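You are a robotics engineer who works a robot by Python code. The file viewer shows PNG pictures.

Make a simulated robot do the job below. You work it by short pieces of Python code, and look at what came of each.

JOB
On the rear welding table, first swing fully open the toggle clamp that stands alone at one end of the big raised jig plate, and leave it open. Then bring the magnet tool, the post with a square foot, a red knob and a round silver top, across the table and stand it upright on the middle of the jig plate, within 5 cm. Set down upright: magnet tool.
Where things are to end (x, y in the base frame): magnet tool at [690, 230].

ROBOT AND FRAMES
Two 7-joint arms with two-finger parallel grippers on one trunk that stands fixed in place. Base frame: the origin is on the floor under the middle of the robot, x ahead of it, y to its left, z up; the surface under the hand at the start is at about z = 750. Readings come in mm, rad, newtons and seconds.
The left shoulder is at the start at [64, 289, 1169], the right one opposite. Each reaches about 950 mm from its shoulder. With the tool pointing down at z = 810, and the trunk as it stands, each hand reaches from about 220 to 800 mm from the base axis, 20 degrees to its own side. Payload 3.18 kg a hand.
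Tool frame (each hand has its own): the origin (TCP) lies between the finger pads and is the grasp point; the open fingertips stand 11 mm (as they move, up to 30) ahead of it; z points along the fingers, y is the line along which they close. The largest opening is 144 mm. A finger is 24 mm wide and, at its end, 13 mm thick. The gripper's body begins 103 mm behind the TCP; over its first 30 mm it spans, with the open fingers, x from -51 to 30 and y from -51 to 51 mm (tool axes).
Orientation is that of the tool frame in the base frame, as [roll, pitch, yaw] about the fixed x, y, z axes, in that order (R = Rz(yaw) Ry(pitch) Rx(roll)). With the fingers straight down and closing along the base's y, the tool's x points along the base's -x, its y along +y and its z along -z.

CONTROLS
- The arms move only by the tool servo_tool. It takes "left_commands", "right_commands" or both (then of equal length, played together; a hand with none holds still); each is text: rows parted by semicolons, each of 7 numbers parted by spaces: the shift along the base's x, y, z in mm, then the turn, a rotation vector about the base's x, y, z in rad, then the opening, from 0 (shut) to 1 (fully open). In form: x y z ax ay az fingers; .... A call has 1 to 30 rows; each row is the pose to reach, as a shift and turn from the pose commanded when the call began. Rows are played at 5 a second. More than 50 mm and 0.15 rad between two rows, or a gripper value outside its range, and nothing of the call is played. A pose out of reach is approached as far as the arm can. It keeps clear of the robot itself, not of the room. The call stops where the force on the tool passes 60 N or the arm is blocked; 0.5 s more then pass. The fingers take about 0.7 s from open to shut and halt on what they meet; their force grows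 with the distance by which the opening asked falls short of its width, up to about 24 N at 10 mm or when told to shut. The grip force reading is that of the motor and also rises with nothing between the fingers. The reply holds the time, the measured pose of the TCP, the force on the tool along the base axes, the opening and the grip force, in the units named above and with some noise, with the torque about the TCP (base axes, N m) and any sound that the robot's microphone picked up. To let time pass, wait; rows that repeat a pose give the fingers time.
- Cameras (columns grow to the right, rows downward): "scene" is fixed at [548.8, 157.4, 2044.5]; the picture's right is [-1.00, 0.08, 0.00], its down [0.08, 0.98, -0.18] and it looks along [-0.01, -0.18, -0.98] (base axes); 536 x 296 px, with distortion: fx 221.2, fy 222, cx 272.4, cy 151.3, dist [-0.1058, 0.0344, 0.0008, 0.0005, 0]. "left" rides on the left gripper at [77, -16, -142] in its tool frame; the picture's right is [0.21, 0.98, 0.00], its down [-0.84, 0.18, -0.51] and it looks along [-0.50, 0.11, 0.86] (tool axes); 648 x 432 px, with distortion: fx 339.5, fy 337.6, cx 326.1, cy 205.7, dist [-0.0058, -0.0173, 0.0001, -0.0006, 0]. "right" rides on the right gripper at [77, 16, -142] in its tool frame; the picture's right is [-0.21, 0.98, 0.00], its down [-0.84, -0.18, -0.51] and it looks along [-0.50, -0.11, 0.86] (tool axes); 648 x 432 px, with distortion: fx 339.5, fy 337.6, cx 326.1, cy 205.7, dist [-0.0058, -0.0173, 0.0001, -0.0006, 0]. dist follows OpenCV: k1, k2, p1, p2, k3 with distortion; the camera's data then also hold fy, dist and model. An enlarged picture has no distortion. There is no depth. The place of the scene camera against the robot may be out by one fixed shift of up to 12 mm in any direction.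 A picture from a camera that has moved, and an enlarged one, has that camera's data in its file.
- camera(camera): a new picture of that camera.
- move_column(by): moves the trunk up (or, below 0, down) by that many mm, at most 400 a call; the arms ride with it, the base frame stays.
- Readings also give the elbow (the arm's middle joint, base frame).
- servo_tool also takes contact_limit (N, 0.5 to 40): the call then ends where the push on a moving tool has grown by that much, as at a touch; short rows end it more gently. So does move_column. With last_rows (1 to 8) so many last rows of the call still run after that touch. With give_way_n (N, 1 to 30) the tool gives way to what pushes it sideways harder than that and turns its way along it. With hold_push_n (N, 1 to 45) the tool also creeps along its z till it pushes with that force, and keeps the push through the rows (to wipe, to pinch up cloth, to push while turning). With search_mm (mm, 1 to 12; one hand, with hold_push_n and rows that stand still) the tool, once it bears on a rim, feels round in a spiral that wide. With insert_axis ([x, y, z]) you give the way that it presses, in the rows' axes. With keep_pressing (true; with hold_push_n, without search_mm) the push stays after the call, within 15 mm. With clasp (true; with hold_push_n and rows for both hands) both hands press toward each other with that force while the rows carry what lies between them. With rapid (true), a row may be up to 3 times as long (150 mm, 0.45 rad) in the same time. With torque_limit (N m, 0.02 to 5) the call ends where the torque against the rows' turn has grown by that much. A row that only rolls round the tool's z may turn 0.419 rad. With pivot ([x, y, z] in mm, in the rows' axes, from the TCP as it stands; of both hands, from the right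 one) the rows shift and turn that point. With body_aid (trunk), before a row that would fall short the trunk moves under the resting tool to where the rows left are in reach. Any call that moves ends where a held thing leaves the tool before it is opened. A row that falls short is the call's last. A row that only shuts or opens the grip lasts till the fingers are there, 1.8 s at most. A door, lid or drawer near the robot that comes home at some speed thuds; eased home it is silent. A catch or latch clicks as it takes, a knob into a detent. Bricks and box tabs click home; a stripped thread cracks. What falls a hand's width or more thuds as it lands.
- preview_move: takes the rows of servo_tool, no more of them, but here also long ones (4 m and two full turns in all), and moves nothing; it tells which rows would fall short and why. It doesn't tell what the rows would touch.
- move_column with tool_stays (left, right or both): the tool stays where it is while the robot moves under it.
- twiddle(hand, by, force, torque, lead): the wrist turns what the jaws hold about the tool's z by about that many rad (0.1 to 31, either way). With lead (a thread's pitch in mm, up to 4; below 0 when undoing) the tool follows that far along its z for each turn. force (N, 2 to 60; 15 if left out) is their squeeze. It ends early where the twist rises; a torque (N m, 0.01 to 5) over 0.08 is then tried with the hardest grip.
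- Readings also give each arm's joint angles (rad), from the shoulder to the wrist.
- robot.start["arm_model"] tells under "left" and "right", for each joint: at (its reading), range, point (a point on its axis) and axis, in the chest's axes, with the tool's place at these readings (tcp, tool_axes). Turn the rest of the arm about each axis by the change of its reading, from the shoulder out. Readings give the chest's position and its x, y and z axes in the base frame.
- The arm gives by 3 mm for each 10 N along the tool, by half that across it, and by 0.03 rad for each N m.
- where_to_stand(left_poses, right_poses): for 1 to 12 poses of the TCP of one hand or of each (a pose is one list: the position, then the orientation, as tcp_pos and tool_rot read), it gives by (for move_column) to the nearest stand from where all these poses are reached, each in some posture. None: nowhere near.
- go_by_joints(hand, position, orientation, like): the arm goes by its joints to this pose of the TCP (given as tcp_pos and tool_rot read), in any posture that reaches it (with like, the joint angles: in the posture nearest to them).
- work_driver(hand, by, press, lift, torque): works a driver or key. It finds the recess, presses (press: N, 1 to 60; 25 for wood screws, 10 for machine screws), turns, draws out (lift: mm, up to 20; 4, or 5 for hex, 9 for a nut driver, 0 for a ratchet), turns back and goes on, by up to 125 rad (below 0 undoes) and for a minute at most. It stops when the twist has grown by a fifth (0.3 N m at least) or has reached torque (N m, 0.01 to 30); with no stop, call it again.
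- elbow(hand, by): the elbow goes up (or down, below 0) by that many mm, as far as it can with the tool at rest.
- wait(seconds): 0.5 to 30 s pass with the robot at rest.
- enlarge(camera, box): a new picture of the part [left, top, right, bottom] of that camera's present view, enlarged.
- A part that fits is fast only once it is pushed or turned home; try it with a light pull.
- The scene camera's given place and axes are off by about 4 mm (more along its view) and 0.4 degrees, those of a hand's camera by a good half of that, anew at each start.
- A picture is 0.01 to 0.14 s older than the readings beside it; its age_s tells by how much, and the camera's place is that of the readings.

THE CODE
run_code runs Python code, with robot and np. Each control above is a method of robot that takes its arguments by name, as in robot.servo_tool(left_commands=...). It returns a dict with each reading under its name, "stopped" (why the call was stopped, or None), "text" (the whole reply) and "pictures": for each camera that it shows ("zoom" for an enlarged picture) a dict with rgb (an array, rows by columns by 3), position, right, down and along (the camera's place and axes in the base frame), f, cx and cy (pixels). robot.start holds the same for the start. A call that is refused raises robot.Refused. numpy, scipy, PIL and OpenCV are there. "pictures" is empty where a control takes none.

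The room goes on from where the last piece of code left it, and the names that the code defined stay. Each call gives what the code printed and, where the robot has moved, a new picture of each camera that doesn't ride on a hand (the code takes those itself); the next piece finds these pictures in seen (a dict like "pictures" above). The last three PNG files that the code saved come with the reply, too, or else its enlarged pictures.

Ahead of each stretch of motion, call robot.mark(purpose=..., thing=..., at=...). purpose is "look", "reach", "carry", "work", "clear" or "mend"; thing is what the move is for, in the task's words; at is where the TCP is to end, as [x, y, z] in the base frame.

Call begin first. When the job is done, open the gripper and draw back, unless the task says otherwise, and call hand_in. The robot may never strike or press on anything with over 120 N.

Request:
begin()

```text
The code runs in /workdir/runs/start0.
clock: 0.0
left_tcp_pos: [418.0, -38.3, 1191.8]
left_tool_rot: [-3.141, -0.001, -3.139]
left_force: [-0.8, -0.1, -0.2]
left_ft_torque: [-0.01, 0.0, -0.04]
left_opening: 144.1
left_grasp_force: 0.1
left_joint angles: [2.36, 0.086, -1.648, 1.506, -1.497, 1.969, -2.377]
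left_elbow: [338.8, 289.5, 1407.3]
right_tcp_pos: [506.3, -464.9, 1218.3]
right_tool_rot: [3.141, -0.001, -3.14]
right_force: [0.9, -1.3, 0.6]
right_ft_torque: [0.0, 0.01, -0.02]
right_opening: 143.6
right_grasp_force: 0.1
right_joint angles: [-0.246, 2.396, 0.447, 1.47, -1.47, 2.016, 2.723]
right_elbow: [175.8, -523.1, 1424.8]
trunk travel left (down, up): [-250.0, 119.0]
chest position: [44.6, -1.1, 1170.4]
chest axes: [[0.9978, 0.0004, -0.066], [-0.0004, 1.0, 0.0], [0.066, 0.0, 0.9978]]
at 0 s; pictures: scene
```

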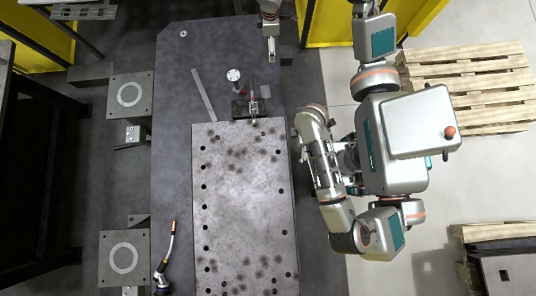

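```python
print(robot.start.keys())
for k,v in robot.start.items():
    if k not in('pictures','text'): print(k,v)
s=robot.start['pictures']['scene']
print({k:v for k,v in s.items() if k!='rgb'})
from PIL import Image
r=robot.enlarge(camera='scene',box=[205,55,295,135])
z1=r['pictures']['zoom'];print({k:v for k,v in z1.items() if k!='rgb'},z1['rgb'].shape)
r=robot.enlarge(camera='scene',box=[140,0,380,296])
z2=r['pictures']['zoom'];print({k:v for k,v in z2.items() if k!='rgb'},z2['rgb'].shape)
```

```text
dict_keys(['stopped', 'text', 'clock', 'left_tcp_pos', 'left_tool_rot', 'left_force', 'left_ft_torque', 'left_opening', 'left_grasp_force', 'left_joint angles', 'left_elbow', 'right_tcp_pos', 'right_tool_rot', 'right_force', 'right_ft_torque', 'right_opening', 'right_grasp_force', 'right_joint angles', 'right_elbow', 'trunk travel left (down, up)', 'chest position', 'chest axes', 'pictures', 'arm_model'])
stopped None
clock 0.0
left_tcp_pos [418.0, -38.3, 1191.8]
left_tool_rot [-3.141, -0.001, -3.139]
left_force [-0.8, -0.1, -0.2]
left_ft_torque [-0.01, 0.0, -0.04]
left_opening 144.1
left_grasp_force 0.1
left_joint angles [2.36, 0.086, -1.648, 1.506, -1.497, 1.969, -2.377]
left_elbow [338.8, 289.5, 1407.3]
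right_tcp_pos [506.3, -464.9, 1218.3]
right_tool_rot [3.141, -0.001, -3.14]
right_force [0.9, -1.3, 0.6]
right_ft_torque [0.0, 0.01, -0.02]
right_opening 143.6
right_grasp_force 0.1
right_joint angles [-0.246, 2.396, 0.447, 1.47, -1.47, 2.016, 2.723]
right_elbow [175.8, -523.1, 1424.8]
trunk travel left (down, up) [-250.0, 119.0]
chest position [44.6, -1.1, 1170.4]
chest axes [[0.9978, 0.0004, -0.066], [-0.0004, 1.0, 0.0], [0.066, 0.0, 0.9978]]
arm_model {'left': {'at': [2.35986, 0.08552, -1.64846, 1.50639, -1.49714, 1.96786, -2.37784], 'range': [[-1.15192, 2.96706], [-0.40143, 2.56563], [-2.56563, 2.56563], [0.03491, 2.51327], [-2.86234, 2.86234], [-2.86234, 2.86234], [-3.00197, 3.00197]], 'point': [[20.0, 215.6, 0.0], [20.0, 288.6, 0.0], [96.7, 297.9, 77.2], [279.1, 288.6, 257.5], [318.0, 187.3, 285.1], [354.6, -38.0, 296.8], [358.2, -38.0, 241.9]], 'axis': [[0.0, -1.0, 0.0], [-0.7096, 0.0, 0.7046], [-0.702, -0.0854, -0.707], [0.7028, 0.0773, -0.7072], [-0.1599, 0.9858, -0.0512], [0.5634, 0.6268, 0.5383], [-0.0663, 0.0007, 0.9978]], 'slides': [False, False, False, False, False, False, False], 'tcp': [371.2, -38.1, 46.4], 'tool_axes': [[-0.9978, -0.0016, -0.0663], [-0.0016, 1.0, -0.0008], [0.0663, -0.0007, -0.9978]]}, 'right': {'at': [-0.24557, 2.39599, 0.44733, 1.46922, -1.46992, 2.0162, 2.72271], 'range': [[-1.15192, 2.96706], [-0.40143, 2.56563], [-2.56563, 2.56563], [0.03491, 2.51327], [-2.86234, 2.86234], [-2.86234, 2.86234], [-3.00197, 3.00197]], 'point': [[20.0, -215.6, 0.0], [20.0, -288.6, 0.0], [39.5, -362.7, 77.8], [114.6, -525.6, 261.4], [220.3, -521.1, 298.2], [439.5, -464.6, 329.5], [443.1, -464.6, 274.6]], 'axis': [[0.0, -1.0, 0.0], [-0.97, 0.0, 0.2432], [0.1787, -0.6784, 0.7126], [-0.2708, 0.6624, 0.6985], [0.9592, 0.2473, 0.1373], [0.3856, 0.7907, -0.4755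], [0.0668, 0.0, -0.9978]], 'slides': [False, False, False, False, False, False, False], 'tcp': [456.2, -464.6, 79.1], 'tool_axes': [[-0.9978, 0.0011, -0.0668], [0.0011, 1.0, 0.0], [0.0668, 0.0, -0.9978]]}}
{'position': array([ 548.8,  157.4, 2044.5]), 'right': array([-0.9965,  0.0839,  0.    ]), 'down': array([ 0.0826,  0.9806, -0.1776]), 'along': array([-0.0149, -0.1769, -0.9841]), 'f': 221.2, 'cx': 272.4, 'cy': 151.3, 'fy': 222.0, 'dist': array([-0.1058,  0.0344,  0.0008,  0.0005,  0.    ]), 'model': 'radial', 'age_s': 0.079}
{'position': array([ 548.8,  157.4, 2044.5]), 'right': array([-0.9965,  0.0839,  0.    ]), 'down': array([ 0.0826,  0.9806, -0.1776]), 'along': array([-0.0149, -0.1769, -0.9841]), 'f': 785.7, 'cx': 350.4, 'cy': 351.3, 'age_s': 0.079} (294, 536, 3)
{'position': array([ 548.8,  157.4, 2044.5]), 'right': array([-0.9965,  0.0839,  0.    ]), 'down': array([ 0.0826,  0.9806, -0.1776]), 'along': array([-0.0149, -0.1769, -0.9841]), 'f': 204.9, 'cx': 280.1, 'cy': 150.5, 'age_s': 0.079} (294, 536, 3)
at 0 s; pictures: 002_zoom.png, 003_zoom.png
```

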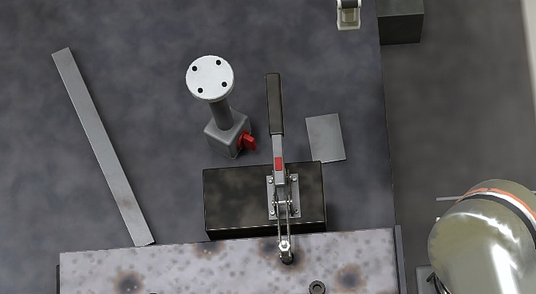

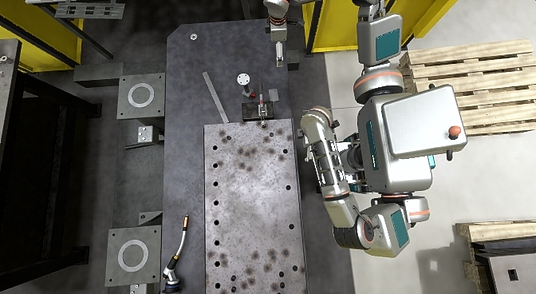

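```python
import cv2
def save(p,name,scale=2):
    im=Image.fromarray(p['rgb']); im=im.resize((int(im.width*scale),int(im.height*scale)),Image.LANCZOS); im.save(name)
def info(p): return {k:v for k,v in p.items() if k!='rgb'}
R0=robot.camera(camera='right')['pictures']['right']
L0=robot.camera(camera='left')['pictures']['left']
z3=robot.enlarge(camera='scene',box=[218,62,278,128])['pictures']['zoom']
print(info(R0),info(L0),info(z3))
save(R0,'R0.png');save(L0,'L0.png');save(z3,'z3.png',3)
```

```text
{'position': array([ 426.8, -447. , 1360.9]), 'right': array([0.2095, 0.9778, 0.0015]), 'down': array([ 0.8419, -0.1812,  0.5082]), 'along': array([ 0.4972, -0.1052, -0.8612]), 'f': 339.5, 'cx': 326.1, 'cy': 205.7, 'fy': 337.6, 'dist': array([-0.0058, -0.0173,  0.0001, -0.0006,  0.    ]), 'model': 'radial', 'age_s': 0.049} {'position': array([ 340.9,  -52.1, 1335.1]), 'right': array([-0.2116,  0.9774, -0.0018]), 'down': array([0.8418, 0.1832, 0.5078]), 'along': array([ 0.4966,  0.1058, -0.8615]), 'f': 339.5, 'cx': 326.1, 'cy': 205.7, 'fy': 337.6, 'dist': array([-0.0058, -0.0173,  0.0001, -0.0006,  0.    ]), 'model': 'radial', 'age_s': 0.045} {'position': array([ 548.8,  157.4, 2044.5]), 'right': array([-0.9965,  0.0839,  0.    ]), 'down': array([ 0.0826,  0.9806, -0.1776]), 'along': array([-0.0149, -0.1769, -0.9841]), 'f': 955.4, 'cx': 376.0, 'cy': 393.8, 'age_s': 0.079}
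at 0 s; pictures: R0.png, L0.png, z3.png
```

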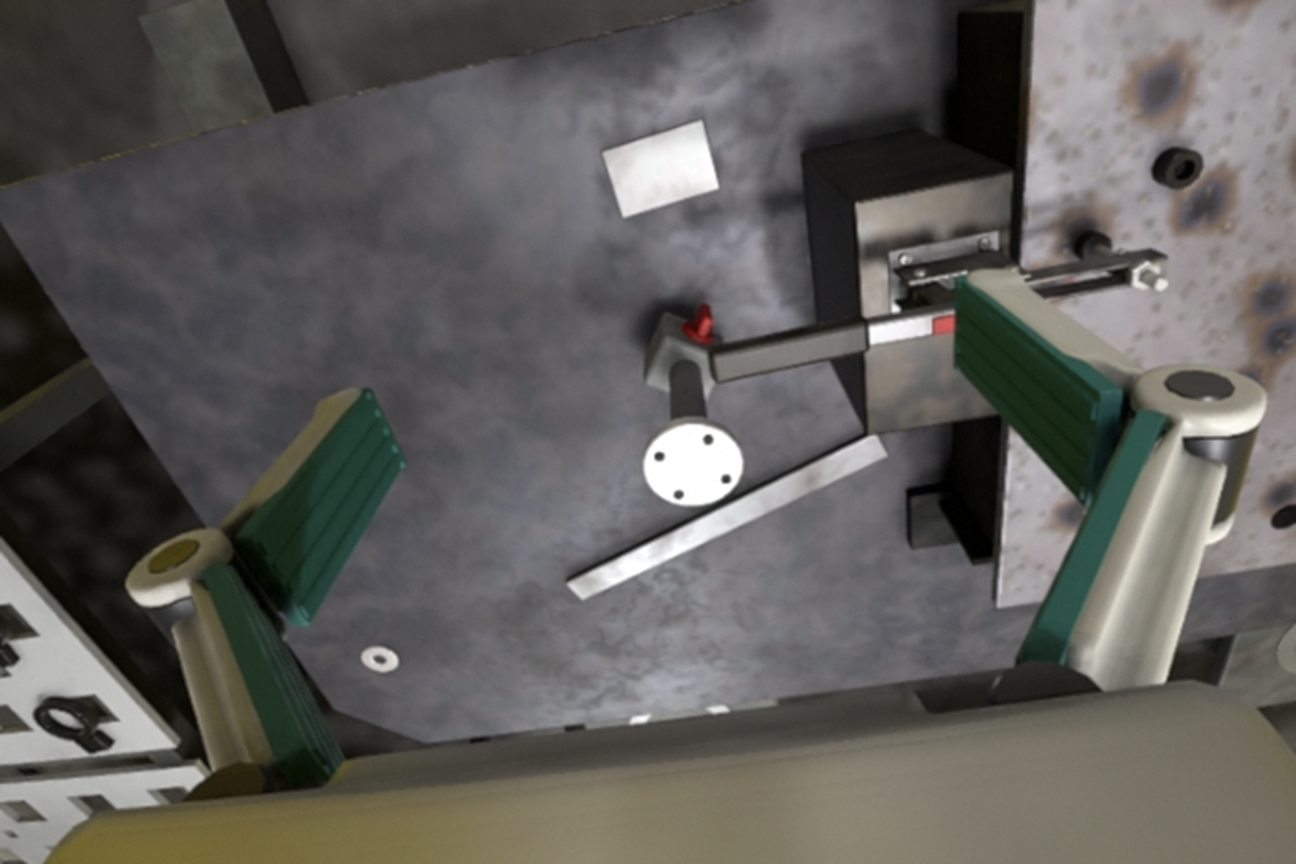

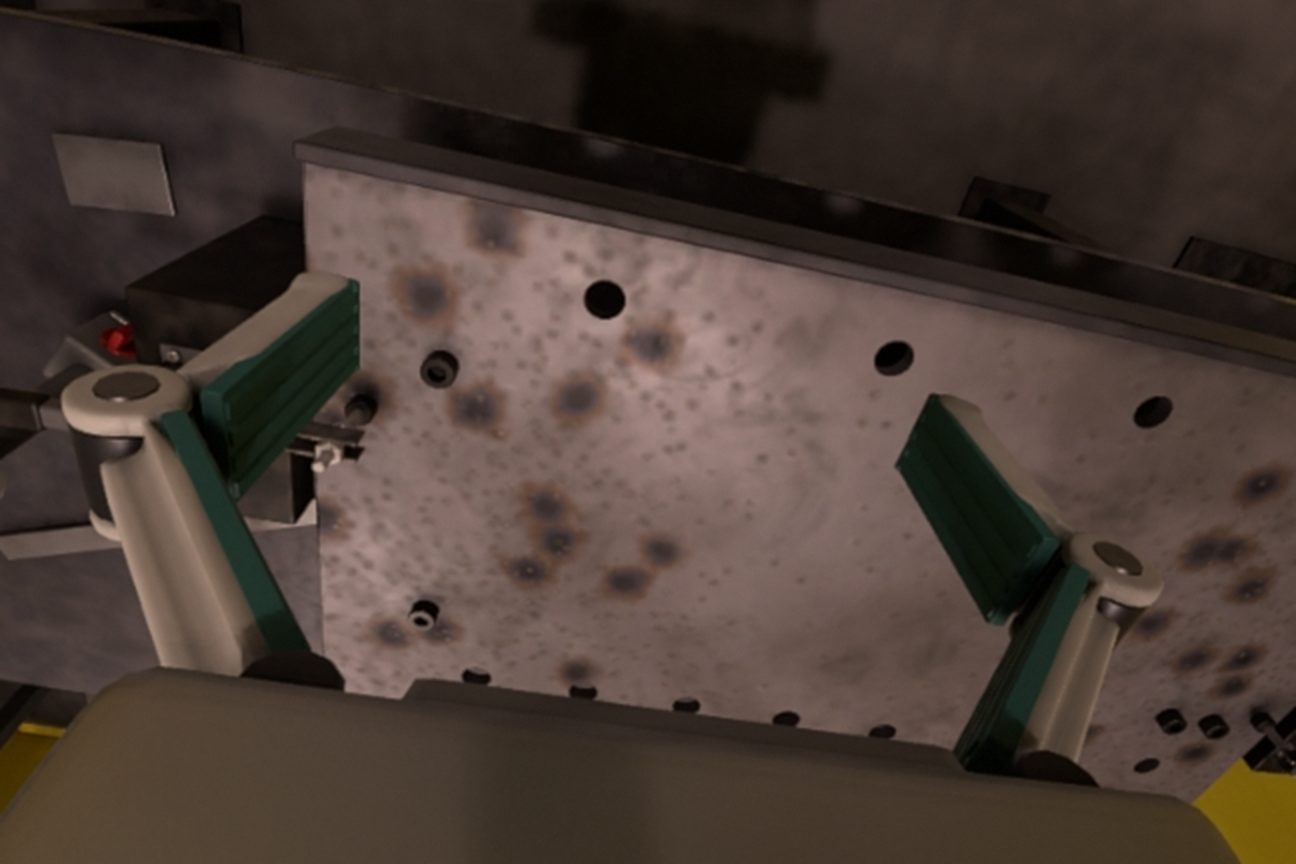

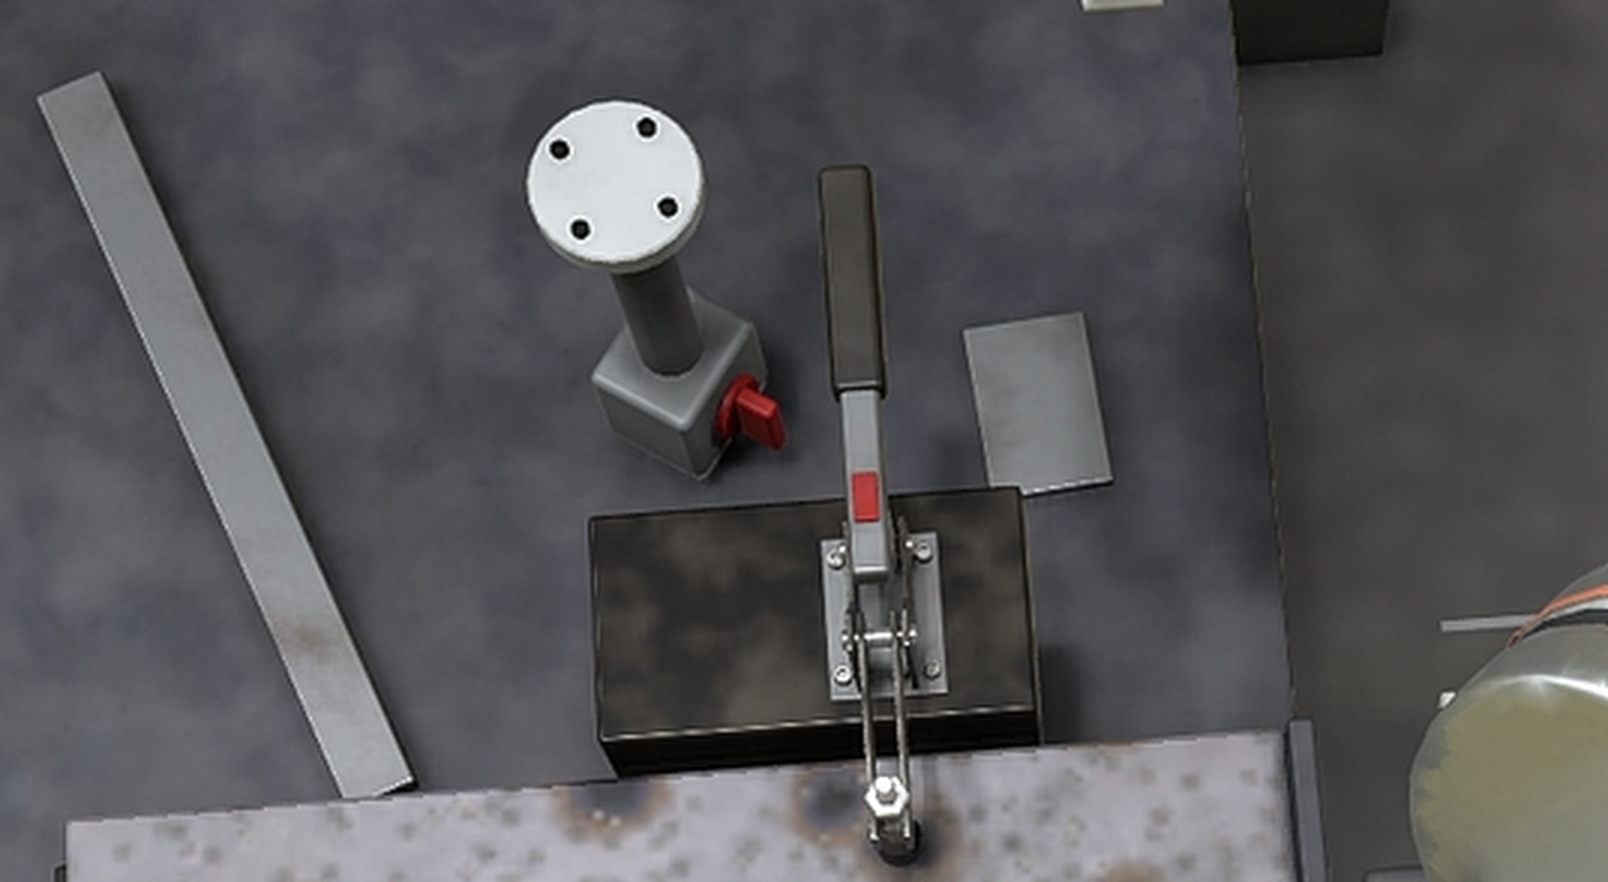

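```python
ra=robot.enlarge(camera='right',box=[420,100,600,220])['pictures']['zoom']
rb=robot.enlarge(camera='right',box=[300,140,480,260])['pictures']['zoom']
la=robot.enlarge(camera='left',box=[0,130,225,280])['pictures']['zoom']
for p in (ra,rb,la): print(info(p),p['rgb'].shape)
save(ra,'ra.png');save(rb,'rb.png');save(la,'la.png')
```

```text
{'position': array([ 426.8, -447. , 1360.9]), 'right': array([0.2095, 0.9778, 0.0015]), 'down': array([ 0.8419, -0.1812,  0.5082]), 'along': array([ 0.4972, -0.1052, -0.8612]), 'f': 1192.9, 'cx': -330.5, 'cy': 382.3, 'age_s': 0.049} (436, 648, 3)
{'position': array([ 426.8, -447. , 1360.9]), 'right': array([0.2095, 0.9778, 0.0015]), 'down': array([ 0.8419, -0.1812,  0.5082]), 'along': array([ 0.4972, -0.1052, -0.8612]), 'f': 1218.7, 'cx': 93.5, 'cy': 238.7, 'age_s': 0.049} (436, 648, 3)
{'position': array([ 340.9,  -52.1, 1335.1]), 'right': array([-0.2116,  0.9774, -0.0018]), 'down': array([0.8418, 0.1832, 0.5078]), 'along': array([ 0.4966,  0.1058, -0.8615]), 'f': 947.0, 'cx': 930.0, 'cy': 220.1, 'age_s': 0.045} (436, 648, 3)
at 0 s; pictures: ra.png, rb.png, la.png
```

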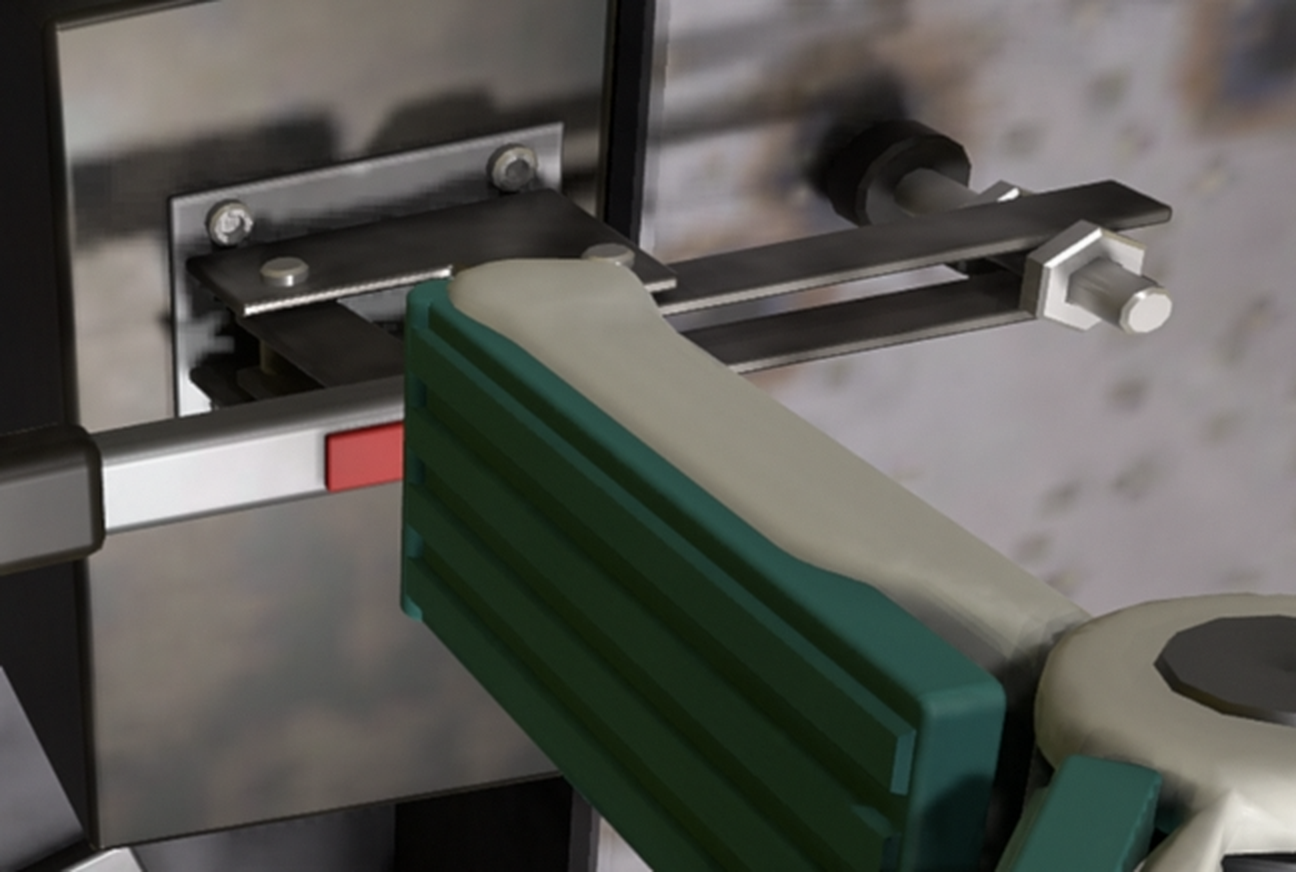

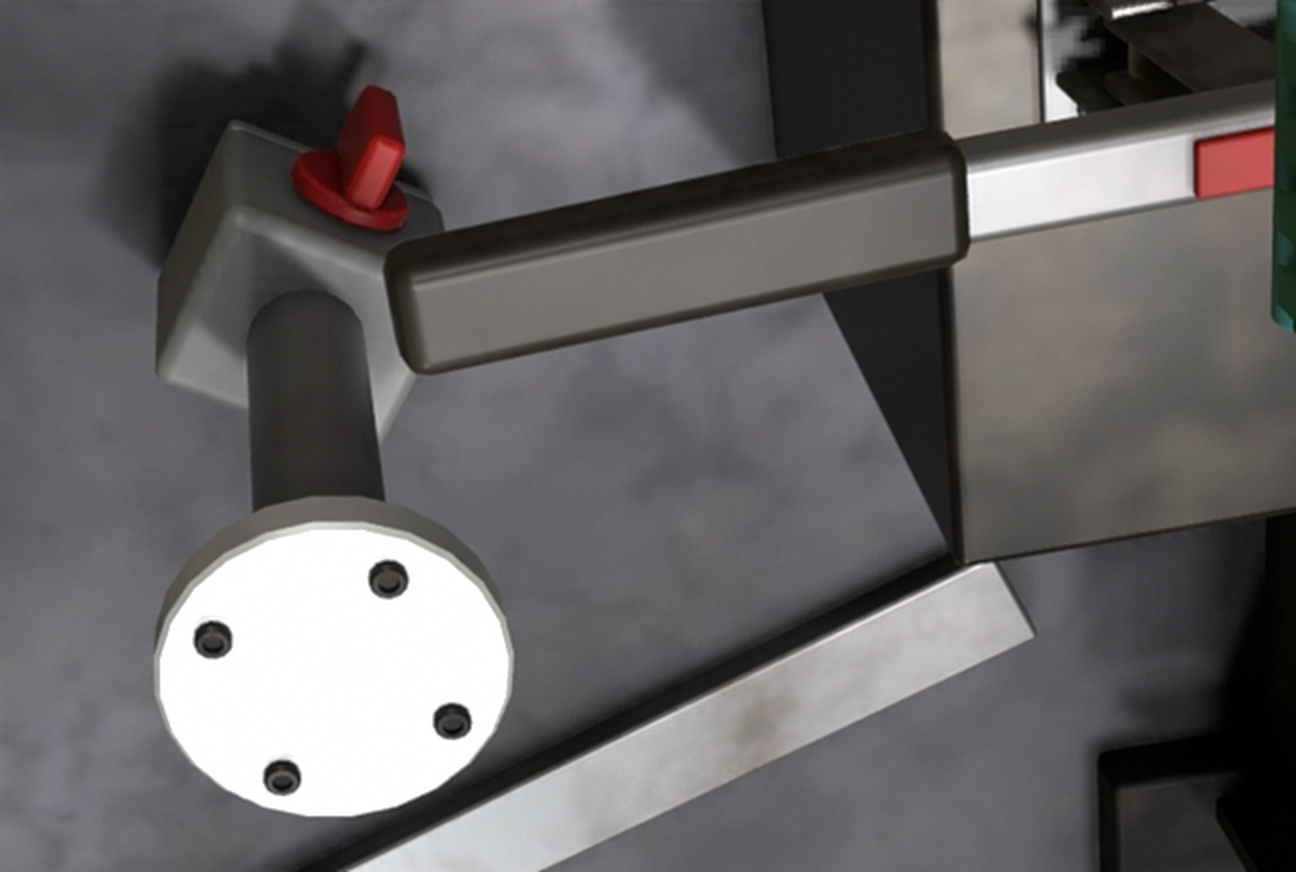

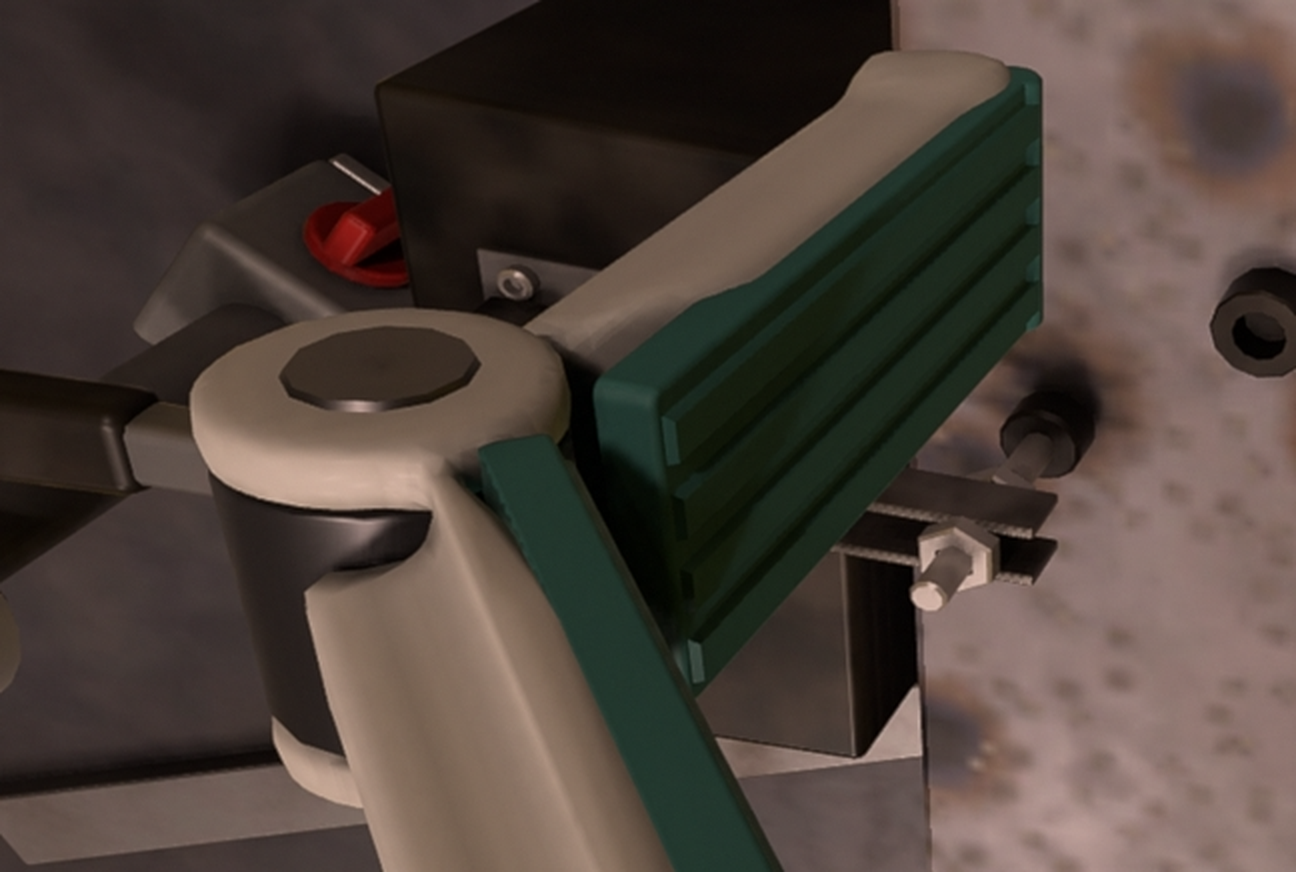

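```python
def ray(p,u,v,sc=1):
    u=(u+0.5)/sc-0.5; v=(v+0.5)/sc-0.5
    fy=p.get('fy',p['f'])
    if 'dist' in p and p['dist'] is not None:
        K=np.array([[p['f'],0,p['cx']],[0,fy,p['cy']],[0,0,1]])
        x,y=cv2.undistortPoints(np.array([[[u,v]]],float),K,np.array(p['dist'],float))[0,0]
    else: x=(u-p['cx'])/p['f']; y=(v-p['cy'])/fy
    d=x*p['right']+y*p['down']+p['along']
    return np.array(p['position'],float),d/np.linalg.norm(d)
def tri(*rs):
    A=np.zeros((3,3));b=np.zeros(3)
    for o,d in rs:
        M=np.eye(3)-np.outer(d,d);A+=M;b+=M@o
    X=np.linalg.solve(A,b)
    return X.round(1),[round(float(np.linalg.norm(np.cross(X-o,d))),1) for o,d in rs]
def atz(r,z): o,d=r; return (o+d*(z-o[2])/d[2]).round(1)
def atx(r,x): o,d=r; return (o+d*(x-o[0])/d[0]).round(1)
def proj(p,X,sc=1):
    X=np.array(X,float)-p['position']; c=np.array([X@p['right'],X@p['down'],X@p['along']])
    fy=p.get('fy',p['f'])
    if 'dist' in p and p['dist'] is not None:
        K=np.array([[p['f'],0,p['cx']],[0,fy,p['cy']],[0,0,1]])
        uv=cv2.projectPoints(c[None],np.zeros(3),np.zeros(3),K,np.array(p['dist'],float))[0][0,0]
    else: uv=np.array([p['f']*c[0]/c[2]+p['cx'],fy*c[1]/c[2]+p['cy']])
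    return ((uv+0.5)*sc-0.5).round(1)
Z=lambda u,v:ray(z3,u,v,3); RA=lambda u,v:ray(ra,u,v,2); RB=lambda u,v:ray(rb,u,v,2); LA=lambda u,v:ray(la,u,v,2); RR=lambda u,v:ray(R0,u,v,2); LL=lambda u,v:ray(L0,u,v,2)
print('spindle top',tri(Z(886,788),RA(1146,311),LA(928,596)),tri(RA(1146,311),LA(928,596)))
print('screw -x,-y',tri(Z(924,550),RA(229,222),LA(514,283)),tri(RA(229,222),LA(514,283)))
print('screw -x,+y',tri(Z(933,668),RA(513,168)))
print('block corner -x-y',tri(Z(1020,488),RA(57,27),LA(380,88)),tri(RA(57,27),LA(380,88)))
print('block corner +x-y',tri(Z(590,519),RB(962,562)))
print('block corner +x+y',tri(Z(601,738),LA(858,755)))
print('red tag -x-y',tri(Z(876,472),RA(328,436)),'red tag +x -y',tri(Z(852,473),RA(329,490)))
print('handle end top', tri(Z(843,169),RB(415,325)))
print('handle grip start top', tri(Z(860,386),RB(958,212)))
print('top holes',tri(Z(668,207),RB(388,579)),tri(Z(647,127),RB(212,639)),tri(Z(559,149),RB(282,778)),tri(Z(580,229),RB(452,720)))
print('sheet',tri(Z(1082,313),RR(603,151),LL(53,135)),tri(RR(603,151),LL(53,135)),tri(Z(1112,482),RR(703,121),LL(161,143)),tri(RR(703,121),LL(161,143)))
print('bolt on plate',tri(RR(1183,168),LL(438,372)))
print('foot corner top',tri(Z(750,325),RB(237,213),LA(207,232)))
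print('foot corner top2',tri(Z(685,425),RB(437,300)))
```

```text
spindle top (array([ 612.7, -194.4, 1001.1]), [4.8, 0.8, 4.3]) (array([ 611.3, -197.6, 1004.5]), [0.1, 0.1])
screw -x,-y (array([ 593.9, -315.1,  936.6]), [4.0, 1.3, 3.3]) (array([ 593.1, -317. ,  939.4]), [0.6, 0.6])
screw -x,+y (array([ 595.1, -262.9,  930.3]), [1.5, 1.5])
block corner -x-y (array([ 553.3, -341.8,  930.4]), [4.4, 1.7, 3.2]) (array([ 553.3, -343.9,  932.8]), [0.5, 0.5])
block corner +x-y (array([ 732.5, -342.8,  923.5]), [1.8, 1.8])
block corner +x+y (array([ 729.9, -246.9,  931.1]), [3.3, 3.3])
red tag -x-y (array([ 608.5, -319.5,  997.1]), [1.3, 1.3]) red tag +x -y (array([ 617.8, -319.6,  997.8]), [1.4, 1.4])
handle end top (array([ 612.8, -447.1, 1000. ]), [1.7, 1.7])
handle grip start top (array([ 612.9, -357. ,  995.6]), [2.0, 2.0])
top holes (array([ 688.3, -461.1,  958. ]), [2.2, 2.2]) (array([ 694.8, -497.6,  958.1]), [2.3, 2.3]) (array([ 731.4, -490.5,  958.8]), [2.3, 2.3]) (array([ 724.6, -454.1,  958.3]), [2.1, 2.1])
sheet (array([ 516.9, -504.9,  760.8]), [5.2, 3.1, 3.8]) (array([ 517. , -506.8,  763.5]), [2.1, 2.1]) (array([ 509.8, -419.7,  755.8]), [5.4, 1.9, 3.8]) (array([ 509.8, -421.6,  759.7]), [0.1, 0.1])
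bolt on plate (array([ 570.6, -147.9,  936.5]), [0.1, 0.1])
foot corner top (array([ 671.5, -483.5,  815.8]), [5.0, 2.7, 3.4])
foot corner top2 (array([ 707.4, -439.9,  803.4]), [3.6, 3.6])
at 0 s; pictures: none, as the robot has not moved
```

```python
lb=robot.enlarge(camera='left',box=[540,320,648,400])['pictures']['zoom']
z4=robot.enlarge(camera='scene',box=[235,85,275,128])['pictures']['zoom']
z5=robot.enlarge(camera='scene',box=[180,110,310,296])['pictures']['zoom']
save(lb,'lb.png');save(z4,'z4.png',3);save(z5,'z5.png',3)
print('pin1',tri(Z(910,545),RA(283,268)),'pin2',tri(Z(914,636),RA(607,255)))
for x in (596,598,600): print(x,atx(RA(283,268),x),atx(RA(607,255),x))
for x in (600,602): print('cheek',[atx(RA(*q),x) for q in [(190,265),(245,310),(452,270),(676,275),(548,190)]])
for x in (605,): print('bar',[atx(RA(*q),x) for q in [(1112,182),(1170,208),(680,265),(665,305)]])
```

```text
pin1 (array([ 599.5, -309.7,  946.3]), [0.9, 0.9]) pin2 (array([ 599.8, -262.7,  967.4]), [1.1, 1.1])
596 [ 596.  -313.5  956.8] [ 596.  -268.1  978.2]
598 [ 598.  -311.9  952. ] [ 598.  -266.   973.7]
600 [ 600.  -310.4  947.2] [ 600.  -263.9  969.2]
cheek [array([ 600. , -323.8,  937.2]), array([ 600. , -321.9,  962.3]), array([ 600. , -286.9,  962.7]), array([ 600. , -258.8,  982.5]), array([ 600. , -259.4,  935.7])]
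cheek [array([ 602. , -322.3,  932.4]), array([ 602. , -320.5,  957.7]), array([ 602. , -285.1,  958.1]), array([ 602. , -256.7,  978.2]), array([ 602. , -257.2,  930.8])]
bar [array([ 605. , -181.7,  968.6]), array([ 605. , -181.5,  982.9]), array([ 605. , -251. ,  967.9]), array([ 605. , -260.2,  982.4])]
at 0 s; pictures: lb.png, z4.png, z5.png
```

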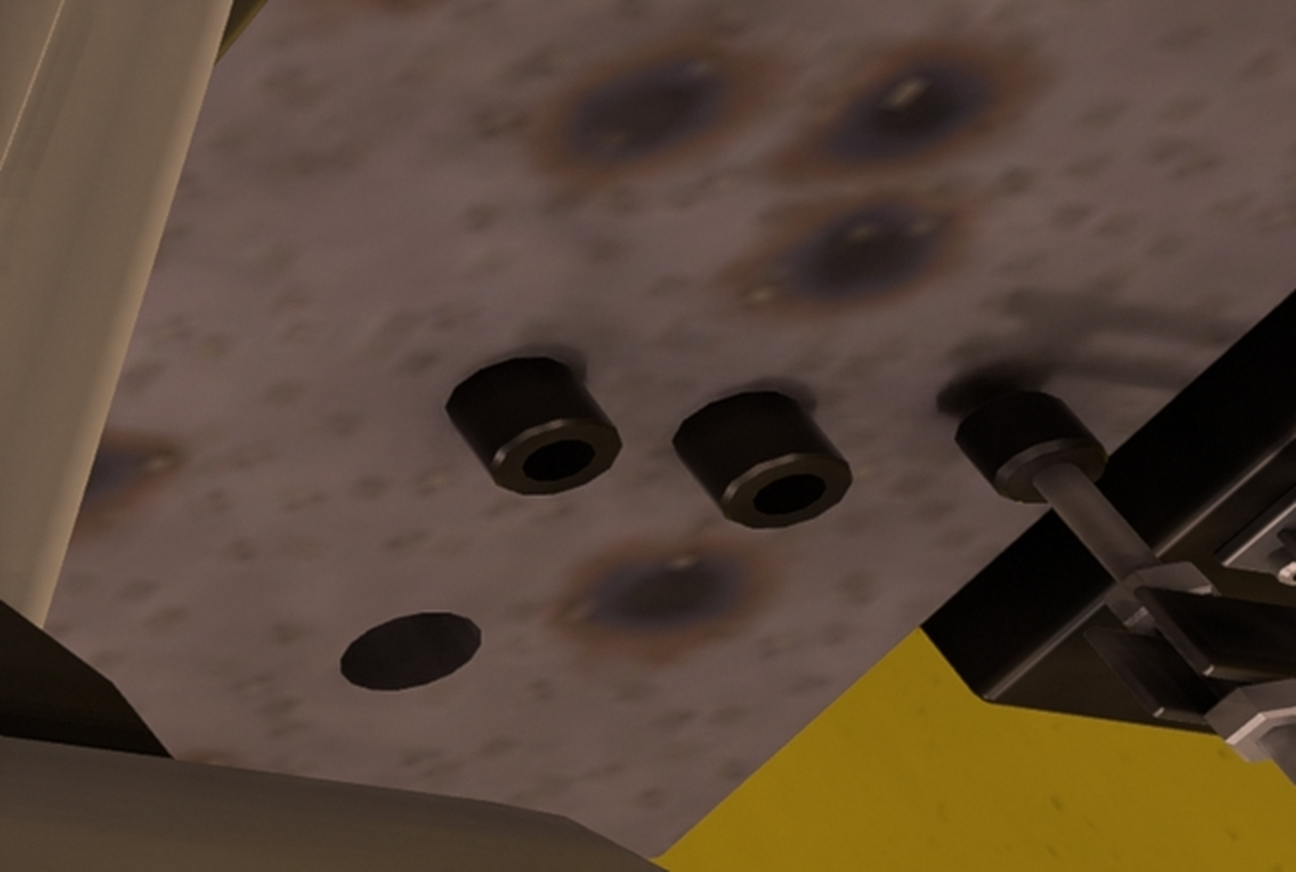

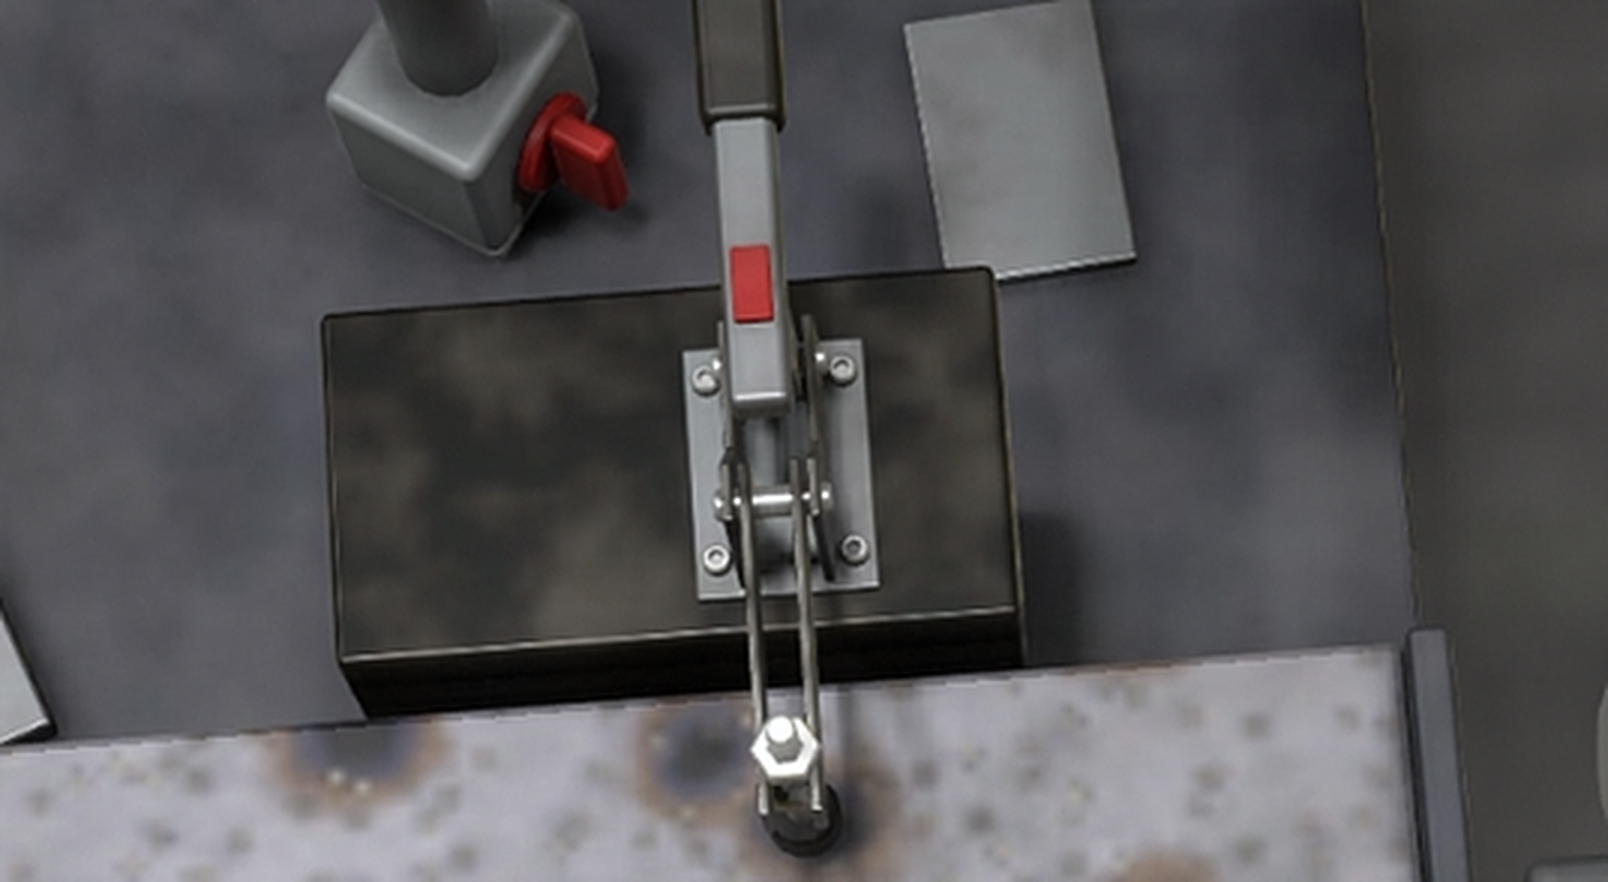

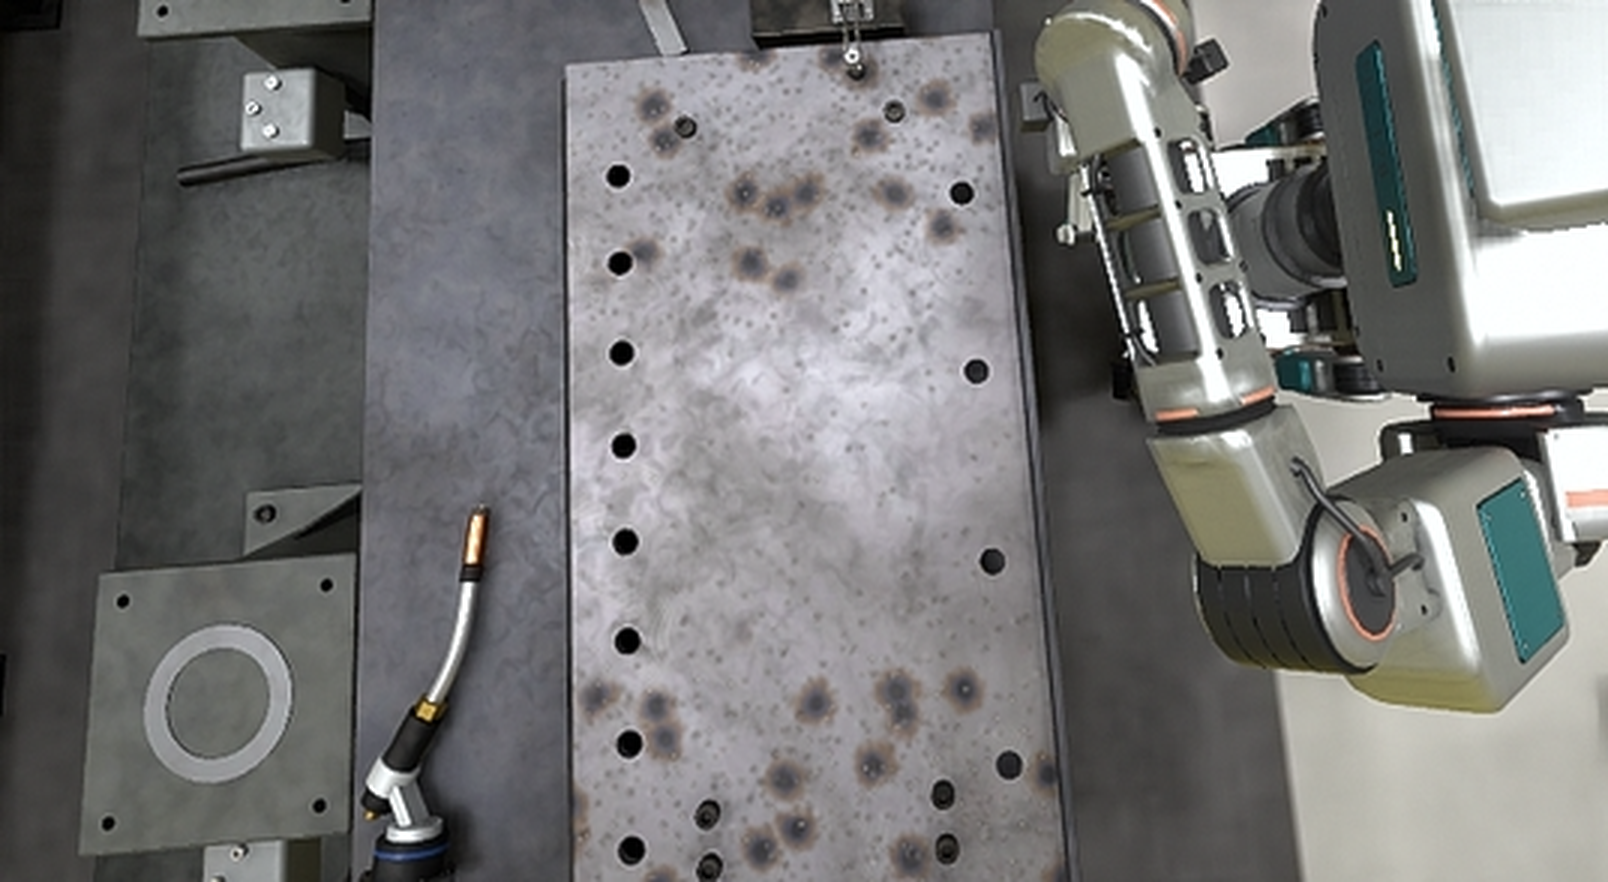

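```python
from scipy.spatial.transform import Rotation as Rot, Slerp
state=dict(robot.start)
def pose(h,st=None):
    st=st or state
    return np.array(st[h+'_tcp_pos'],float),Rot.from_euler('xyz',st[h+'_tool_rot'])
def frame(z,x):
    z=np.array(z,float);z/=np.linalg.norm(z);x=np.array(x,float);x=x-(x@z)*z;x/=np.linalg.norm(x)
    return Rot.from_matrix(np.column_stack([x,np.cross(z,x),z]))
def rows(h,ps):
    p0,r0=pose(h);out=[]
    for p,r,g in ps:
        out.append(' '.join('%.2f'%v for v in (np.array(p)-p0))+' '+' '.join('%.4f'%v for v in (r*r0.inv()).as_rotvec())+' %.3f'%g)
    return '; '.join(out)
def Rh(phi,s): # handle grip; s=+1 camera on +y side
    a=np.radians(phi); return frame([0,np.sin(a),-np.cos(a)],[0,s*np.cos(a),s*np.sin(a)])
def Rm(head,pitch,s): # side grip; s=+1 camera on top
    h,p=np.radians([head,pitch]); return frame([np.cos(p)*np.cos(h),np.cos(p)*np.sin(h),-np.sin(p)],[0,0,s])
PIV=np.array([612,-312,951.])
def arc(p,r,th):
    Q=Rot.from_rotvec([-np.radians(th),0,0]); return PIV+Q.apply(np.array(p)-PIV),Q*r
G=np.array([612,-420,994.])
for s in (1,-1):
  for phi in (30,45):
    r=Rh(phi,s)
    ps=[(G-100*r.apply([0,0,1]),r,.4),(G,r,.4)]+[(*arc(G,r,t),.4) for t in (20,40,60,75,90)]
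    print('==',s,phi,robot.preview_move(right_commands=rows('right',ps))['text'])
```

```text
== 1 30 right hand would fall short: row 1, 2, 3, 4, 5, 6, 7 (row 1: joint 1, 7 at its end (1 is at the shoulder); short by 90.0 mm and 0.855 rad; another posture of the arm reaches the last pose; with body_aid the robot looks for a place from which the rows are in reach)
== 1 45 right hand would fall short: row 1, 2, 3, 4, 5, 6, 7 (row 1: joint 2, 7 at its end (1 is at the shoulder); short by 78.0 mm and 0.716 rad; another posture of the arm reaches the last pose; with body_aid the robot looks for a place from which the rows are in reach)
== -1 30 right hand would fall short: row 5, 6, 7 (row 5: joint 1, 2 at its end (1 is at the shoulder); short by 9.0 mm and 0.087 rad; another posture of the arm reaches the last pose; with body_aid the robot looks for a place from which the rows are in reach)
== -1 45 right hand would fall short: row 6, 7 (row 6: joint 1, 2 at its end (1 is at the shoulder); short by 19.0 mm and 0.175 rad; another posture of the arm reaches the last pose; with body_aid the robot looks for a place from which the rows are in reach)
at 0 s; pictures: scene
```

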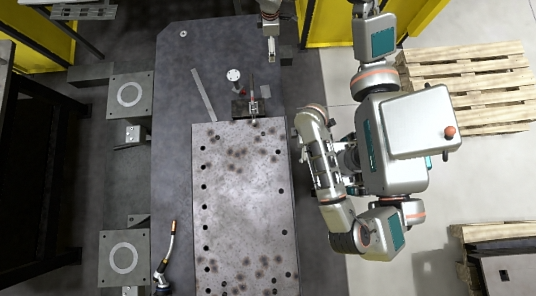

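```python
AM=robot.start['arm_model']
def fk(h,q,st=None,full=False):
    st=st or state
    m=AM[h];T=np.eye(4);pts=[];axs=[]
    for i in range(7):
        a=np.array(m['axis'][i]);a=a/np.linalg.norm(a);p=np.array(m['point'][i])
        pts.append(T[:3,:3]@p+T[:3,3]);axs.append(T[:3,:3]@a)
        R=Rot.from_rotvec(a*(q[i]-m['at'][i])).as_matrix();E=np.eye(4);E[:3,:3]=R;E[:3,3]=p-R@p;T=T@E
    C=np.array(st['chest axes']).T;c=np.array(st['chest position'])
    P=C@(T[:3,:3]@np.array(m['tcp'])+T[:3,3])+c
    Rr=C@T[:3,:3]@np.array(m['tool_axes']).T
    if full: return P,Rr,[C@p+c for p in pts],[C@a for a in axs]
    return P,Rr
print(fk('right',state['right_joint angles'],full=True)[:3])
def ik(h,p,r,q0,st=None,it=80,center=0.0):
    lim=np.array(AM[h]['range']);q=np.array(q0,float);Rt=r.as_matrix();mid=lim.mean(1);hw=(lim[:,1]-lim[:,0])/2
    for k in range(it):
        P,Rr,pts,axs=fk(h,q,st,True)
        e=np.r_[(p-P)/300,Rot.from_matrix(Rt@Rr.T).as_rotvec()]
        J=np.array([np.r_[np.cross(a,P-o)/300,a] for a,o in zip(axs,pts)]).T
        Jp=J.T@np.linalg.inv(J@J.T+1e-3*np.eye(6))
        dq=Jp@e
        if center and k<it-10: dq+=(np.eye(7)-np.linalg.pinv(J)@J)@(-center*((q-mid)/hw)**5)
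        n=np.abs(dq).max()
        if n>0.3:dq*=0.3/n
        q=np.clip(q+dq,lim[:,0]+.02,lim[:,1]-.02)
        if not center and np.linalg.norm(e)<1e-4:break
    P,Rr,pts,axs=fk(h,q,st,True)
    return q,np.linalg.norm(p-P),np.linalg.norm(Rot.from_matrix(Rt@Rr.T).as_rotvec()),pts[3]
def interp(a,b,n):
    sl=Slerp([0,1],Rot.concatenate([a[1],b[1]]))
    return [(np.array(a[0])+(np.array(b[0])-np.array(a[0]))*t,sl(t)) for t in np.linspace(0,1,n+1)[1:]]
def track(h,keys,q0=None,n=6):
    q=np.array(q0 if q0 is not None else state[h+'_joint angles']);P,Rr=fk(h,q);cur=(P,Rot.from_matrix(Rr))
    for k in keys:
        for p,r in interp(cur,k[:2],n): q,ep,er,el=ik(h,p,r,q,it=25,center=0.5)
        cur=k[:2];print(np.round(k[0]),q.round(2),round(ep,1),round(er,3),'elbow',el.round())
    return q
np.set_printoptions(suppress=True,linewidth=160)
for phi in (30,45,60):
    print(phi);r=Rh(phi,-1)
    ps=[(G-100*r.apply([0,0,1]),r,.4),(G,r,.4)]+[(*arc(G,r,t),.4) for t in (20,40,60,75,90)]
    track('right',ps)
```

```text
(array([ 505.10026535, -465.50318109, 1218.76308599]), array([[-1.00001446e+00,  5.63163479e-04, -1.94181589e-04],
       [ 5.66581456e-04,  1.00000042e+00, -3.79938990e-04],
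       [ 1.93951819e-04, -4.79904579e-04, -1.00001386e+00]]), [array([  64.64224, -216.692  , 1169.08   ]), array([  64.67144, -289.692  , 1169.08   ]), array([  89.32603195, -363.78338448, 1245.4119636 ]), array([ 176.52301823, -526.65818213, 1423.60816869]), array([ 284.45071108, -522.07260777, 1453.22351831]), array([ 505.21245141, -465.40778055, 1469.7143975 ]), array([ 505.12653233, -465.42874523, 1414.69764024])])
30
[ 612. -470. 1081.] [-0.79  2.32  0.54  1.03 -0.98  1.82  0.87] 0.0 0.0 elbow [ 279. -545. 1319.]
[ 612. -420.  994.] [-0.86  2.32  0.5   1.24 -0.83  1.48  1.04] 0.0 0.0 elbow [ 287. -546. 1304.]
[ 612. -399. 1028.] [-0.79  2.38  0.67  1.39 -1.28  1.54  1.41] 0.0 0.0 elbow [ 290. -525. 1333.]
[ 612. -367. 1053.] [-0.81  2.53  0.82  1.46 -1.67  1.77  1.62] 0.0 0.0 elbow [ 318. -481. 1351.]
[ 612. -329. 1066.] [-0.94  2.55  0.99  1.47 -2.13  2.16  1.64] 59.1 0.148 elbow [ 340. -472. 1325.]
[ 612. -298. 1066.] [-1.    2.55  1.    1.47 -2.4   2.44  1.59] 128.3 0.315 elbow [ 350. -472. 1306.]
[ 612. -269. 1059.] [-1.04  2.55  0.88  1.48 -2.5   2.62  1.6 ] 206.3 0.54 elbow [ 355. -474. 1293.]
45
[ 612. -491. 1065.] [-0.95  2.33  0.44  0.8  -0.74  2.03  0.54] 0.0 0.0 elbow [ 300. -545. 1282.]
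[ 612. -420.  994.] [-0.94  2.32  0.43  1.11 -0.55  1.61  0.75] 0.0 0.0 elbow [ 297. -548. 1282.]
[ 612. -399. 1028.] [-0.8   2.34  0.58  1.3  -0.98  1.51  1.19] 0.0 0.0 elbow [ 283. -540. 1321.]
[ 612. -367. 1053.] [-0.78  2.44  0.76  1.42 -1.4   1.63  1.51] 0.0 0.0 elbow [ 299. -508. 1345.]
[ 612. -329. 1066.] [-0.87  2.55  0.94  1.45 -1.82  1.92  1.66] 20.0 0.053 elbow [ 330. -473. 1341.]
[ 612. -298. 1066.] [-0.97  2.55  1.05  1.46 -2.16  2.21  1.66] 78.7 0.193 elbow [ 345. -472. 1317.]
[ 612. -269. 1059.] [-1.03  2.55  1.01  1.46 -2.38  2.45  1.64] 151.0 0.374 elbow [ 353. -472. 1300.]
60
[ 612. -507. 1044.] [-1.13  2.37  0.37  0.46 -0.62  2.48  0.13] 60.3 0.108 elbow [ 326. -535. 1240.]
[ 612. -420.  994.] [-1.09  2.34  0.37  0.96 -0.33  1.85  0.47] 0.0 0.0 elbow [ 314. -544. 1248.]
[ 612. -399. 1028.] [-0.85  2.31  0.5   1.2  -0.68  1.57  0.94] 0.0 0.0 elbow [ 285. -548. 1304.]
[ 612. -367. 1053.] [-0.78  2.37  0.68  1.36 -1.11  1.54  1.35] 0.0 0.0 elbow [ 286. -529. 1334.]
[ 612. -329. 1066.] [-0.81  2.51  0.85  1.44 -1.51  1.7   1.61] 0.0 0.0 elbow [ 315. -485. 1351.]
[ 612. -298. 1066.] [-0.91  2.55  1.01  1.45 -1.85  1.96  1.7 ] 35.4 0.09 elbow [ 336. -472. 1333.]
[ 612. -269. 1059.] [-1.01  2.55  1.09  1.45 -2.18  2.24  1.69] 98.8 0.239 elbow [ 350. -471. 1307.]
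at 0 s; pictures: none, as the robot has not moved
```

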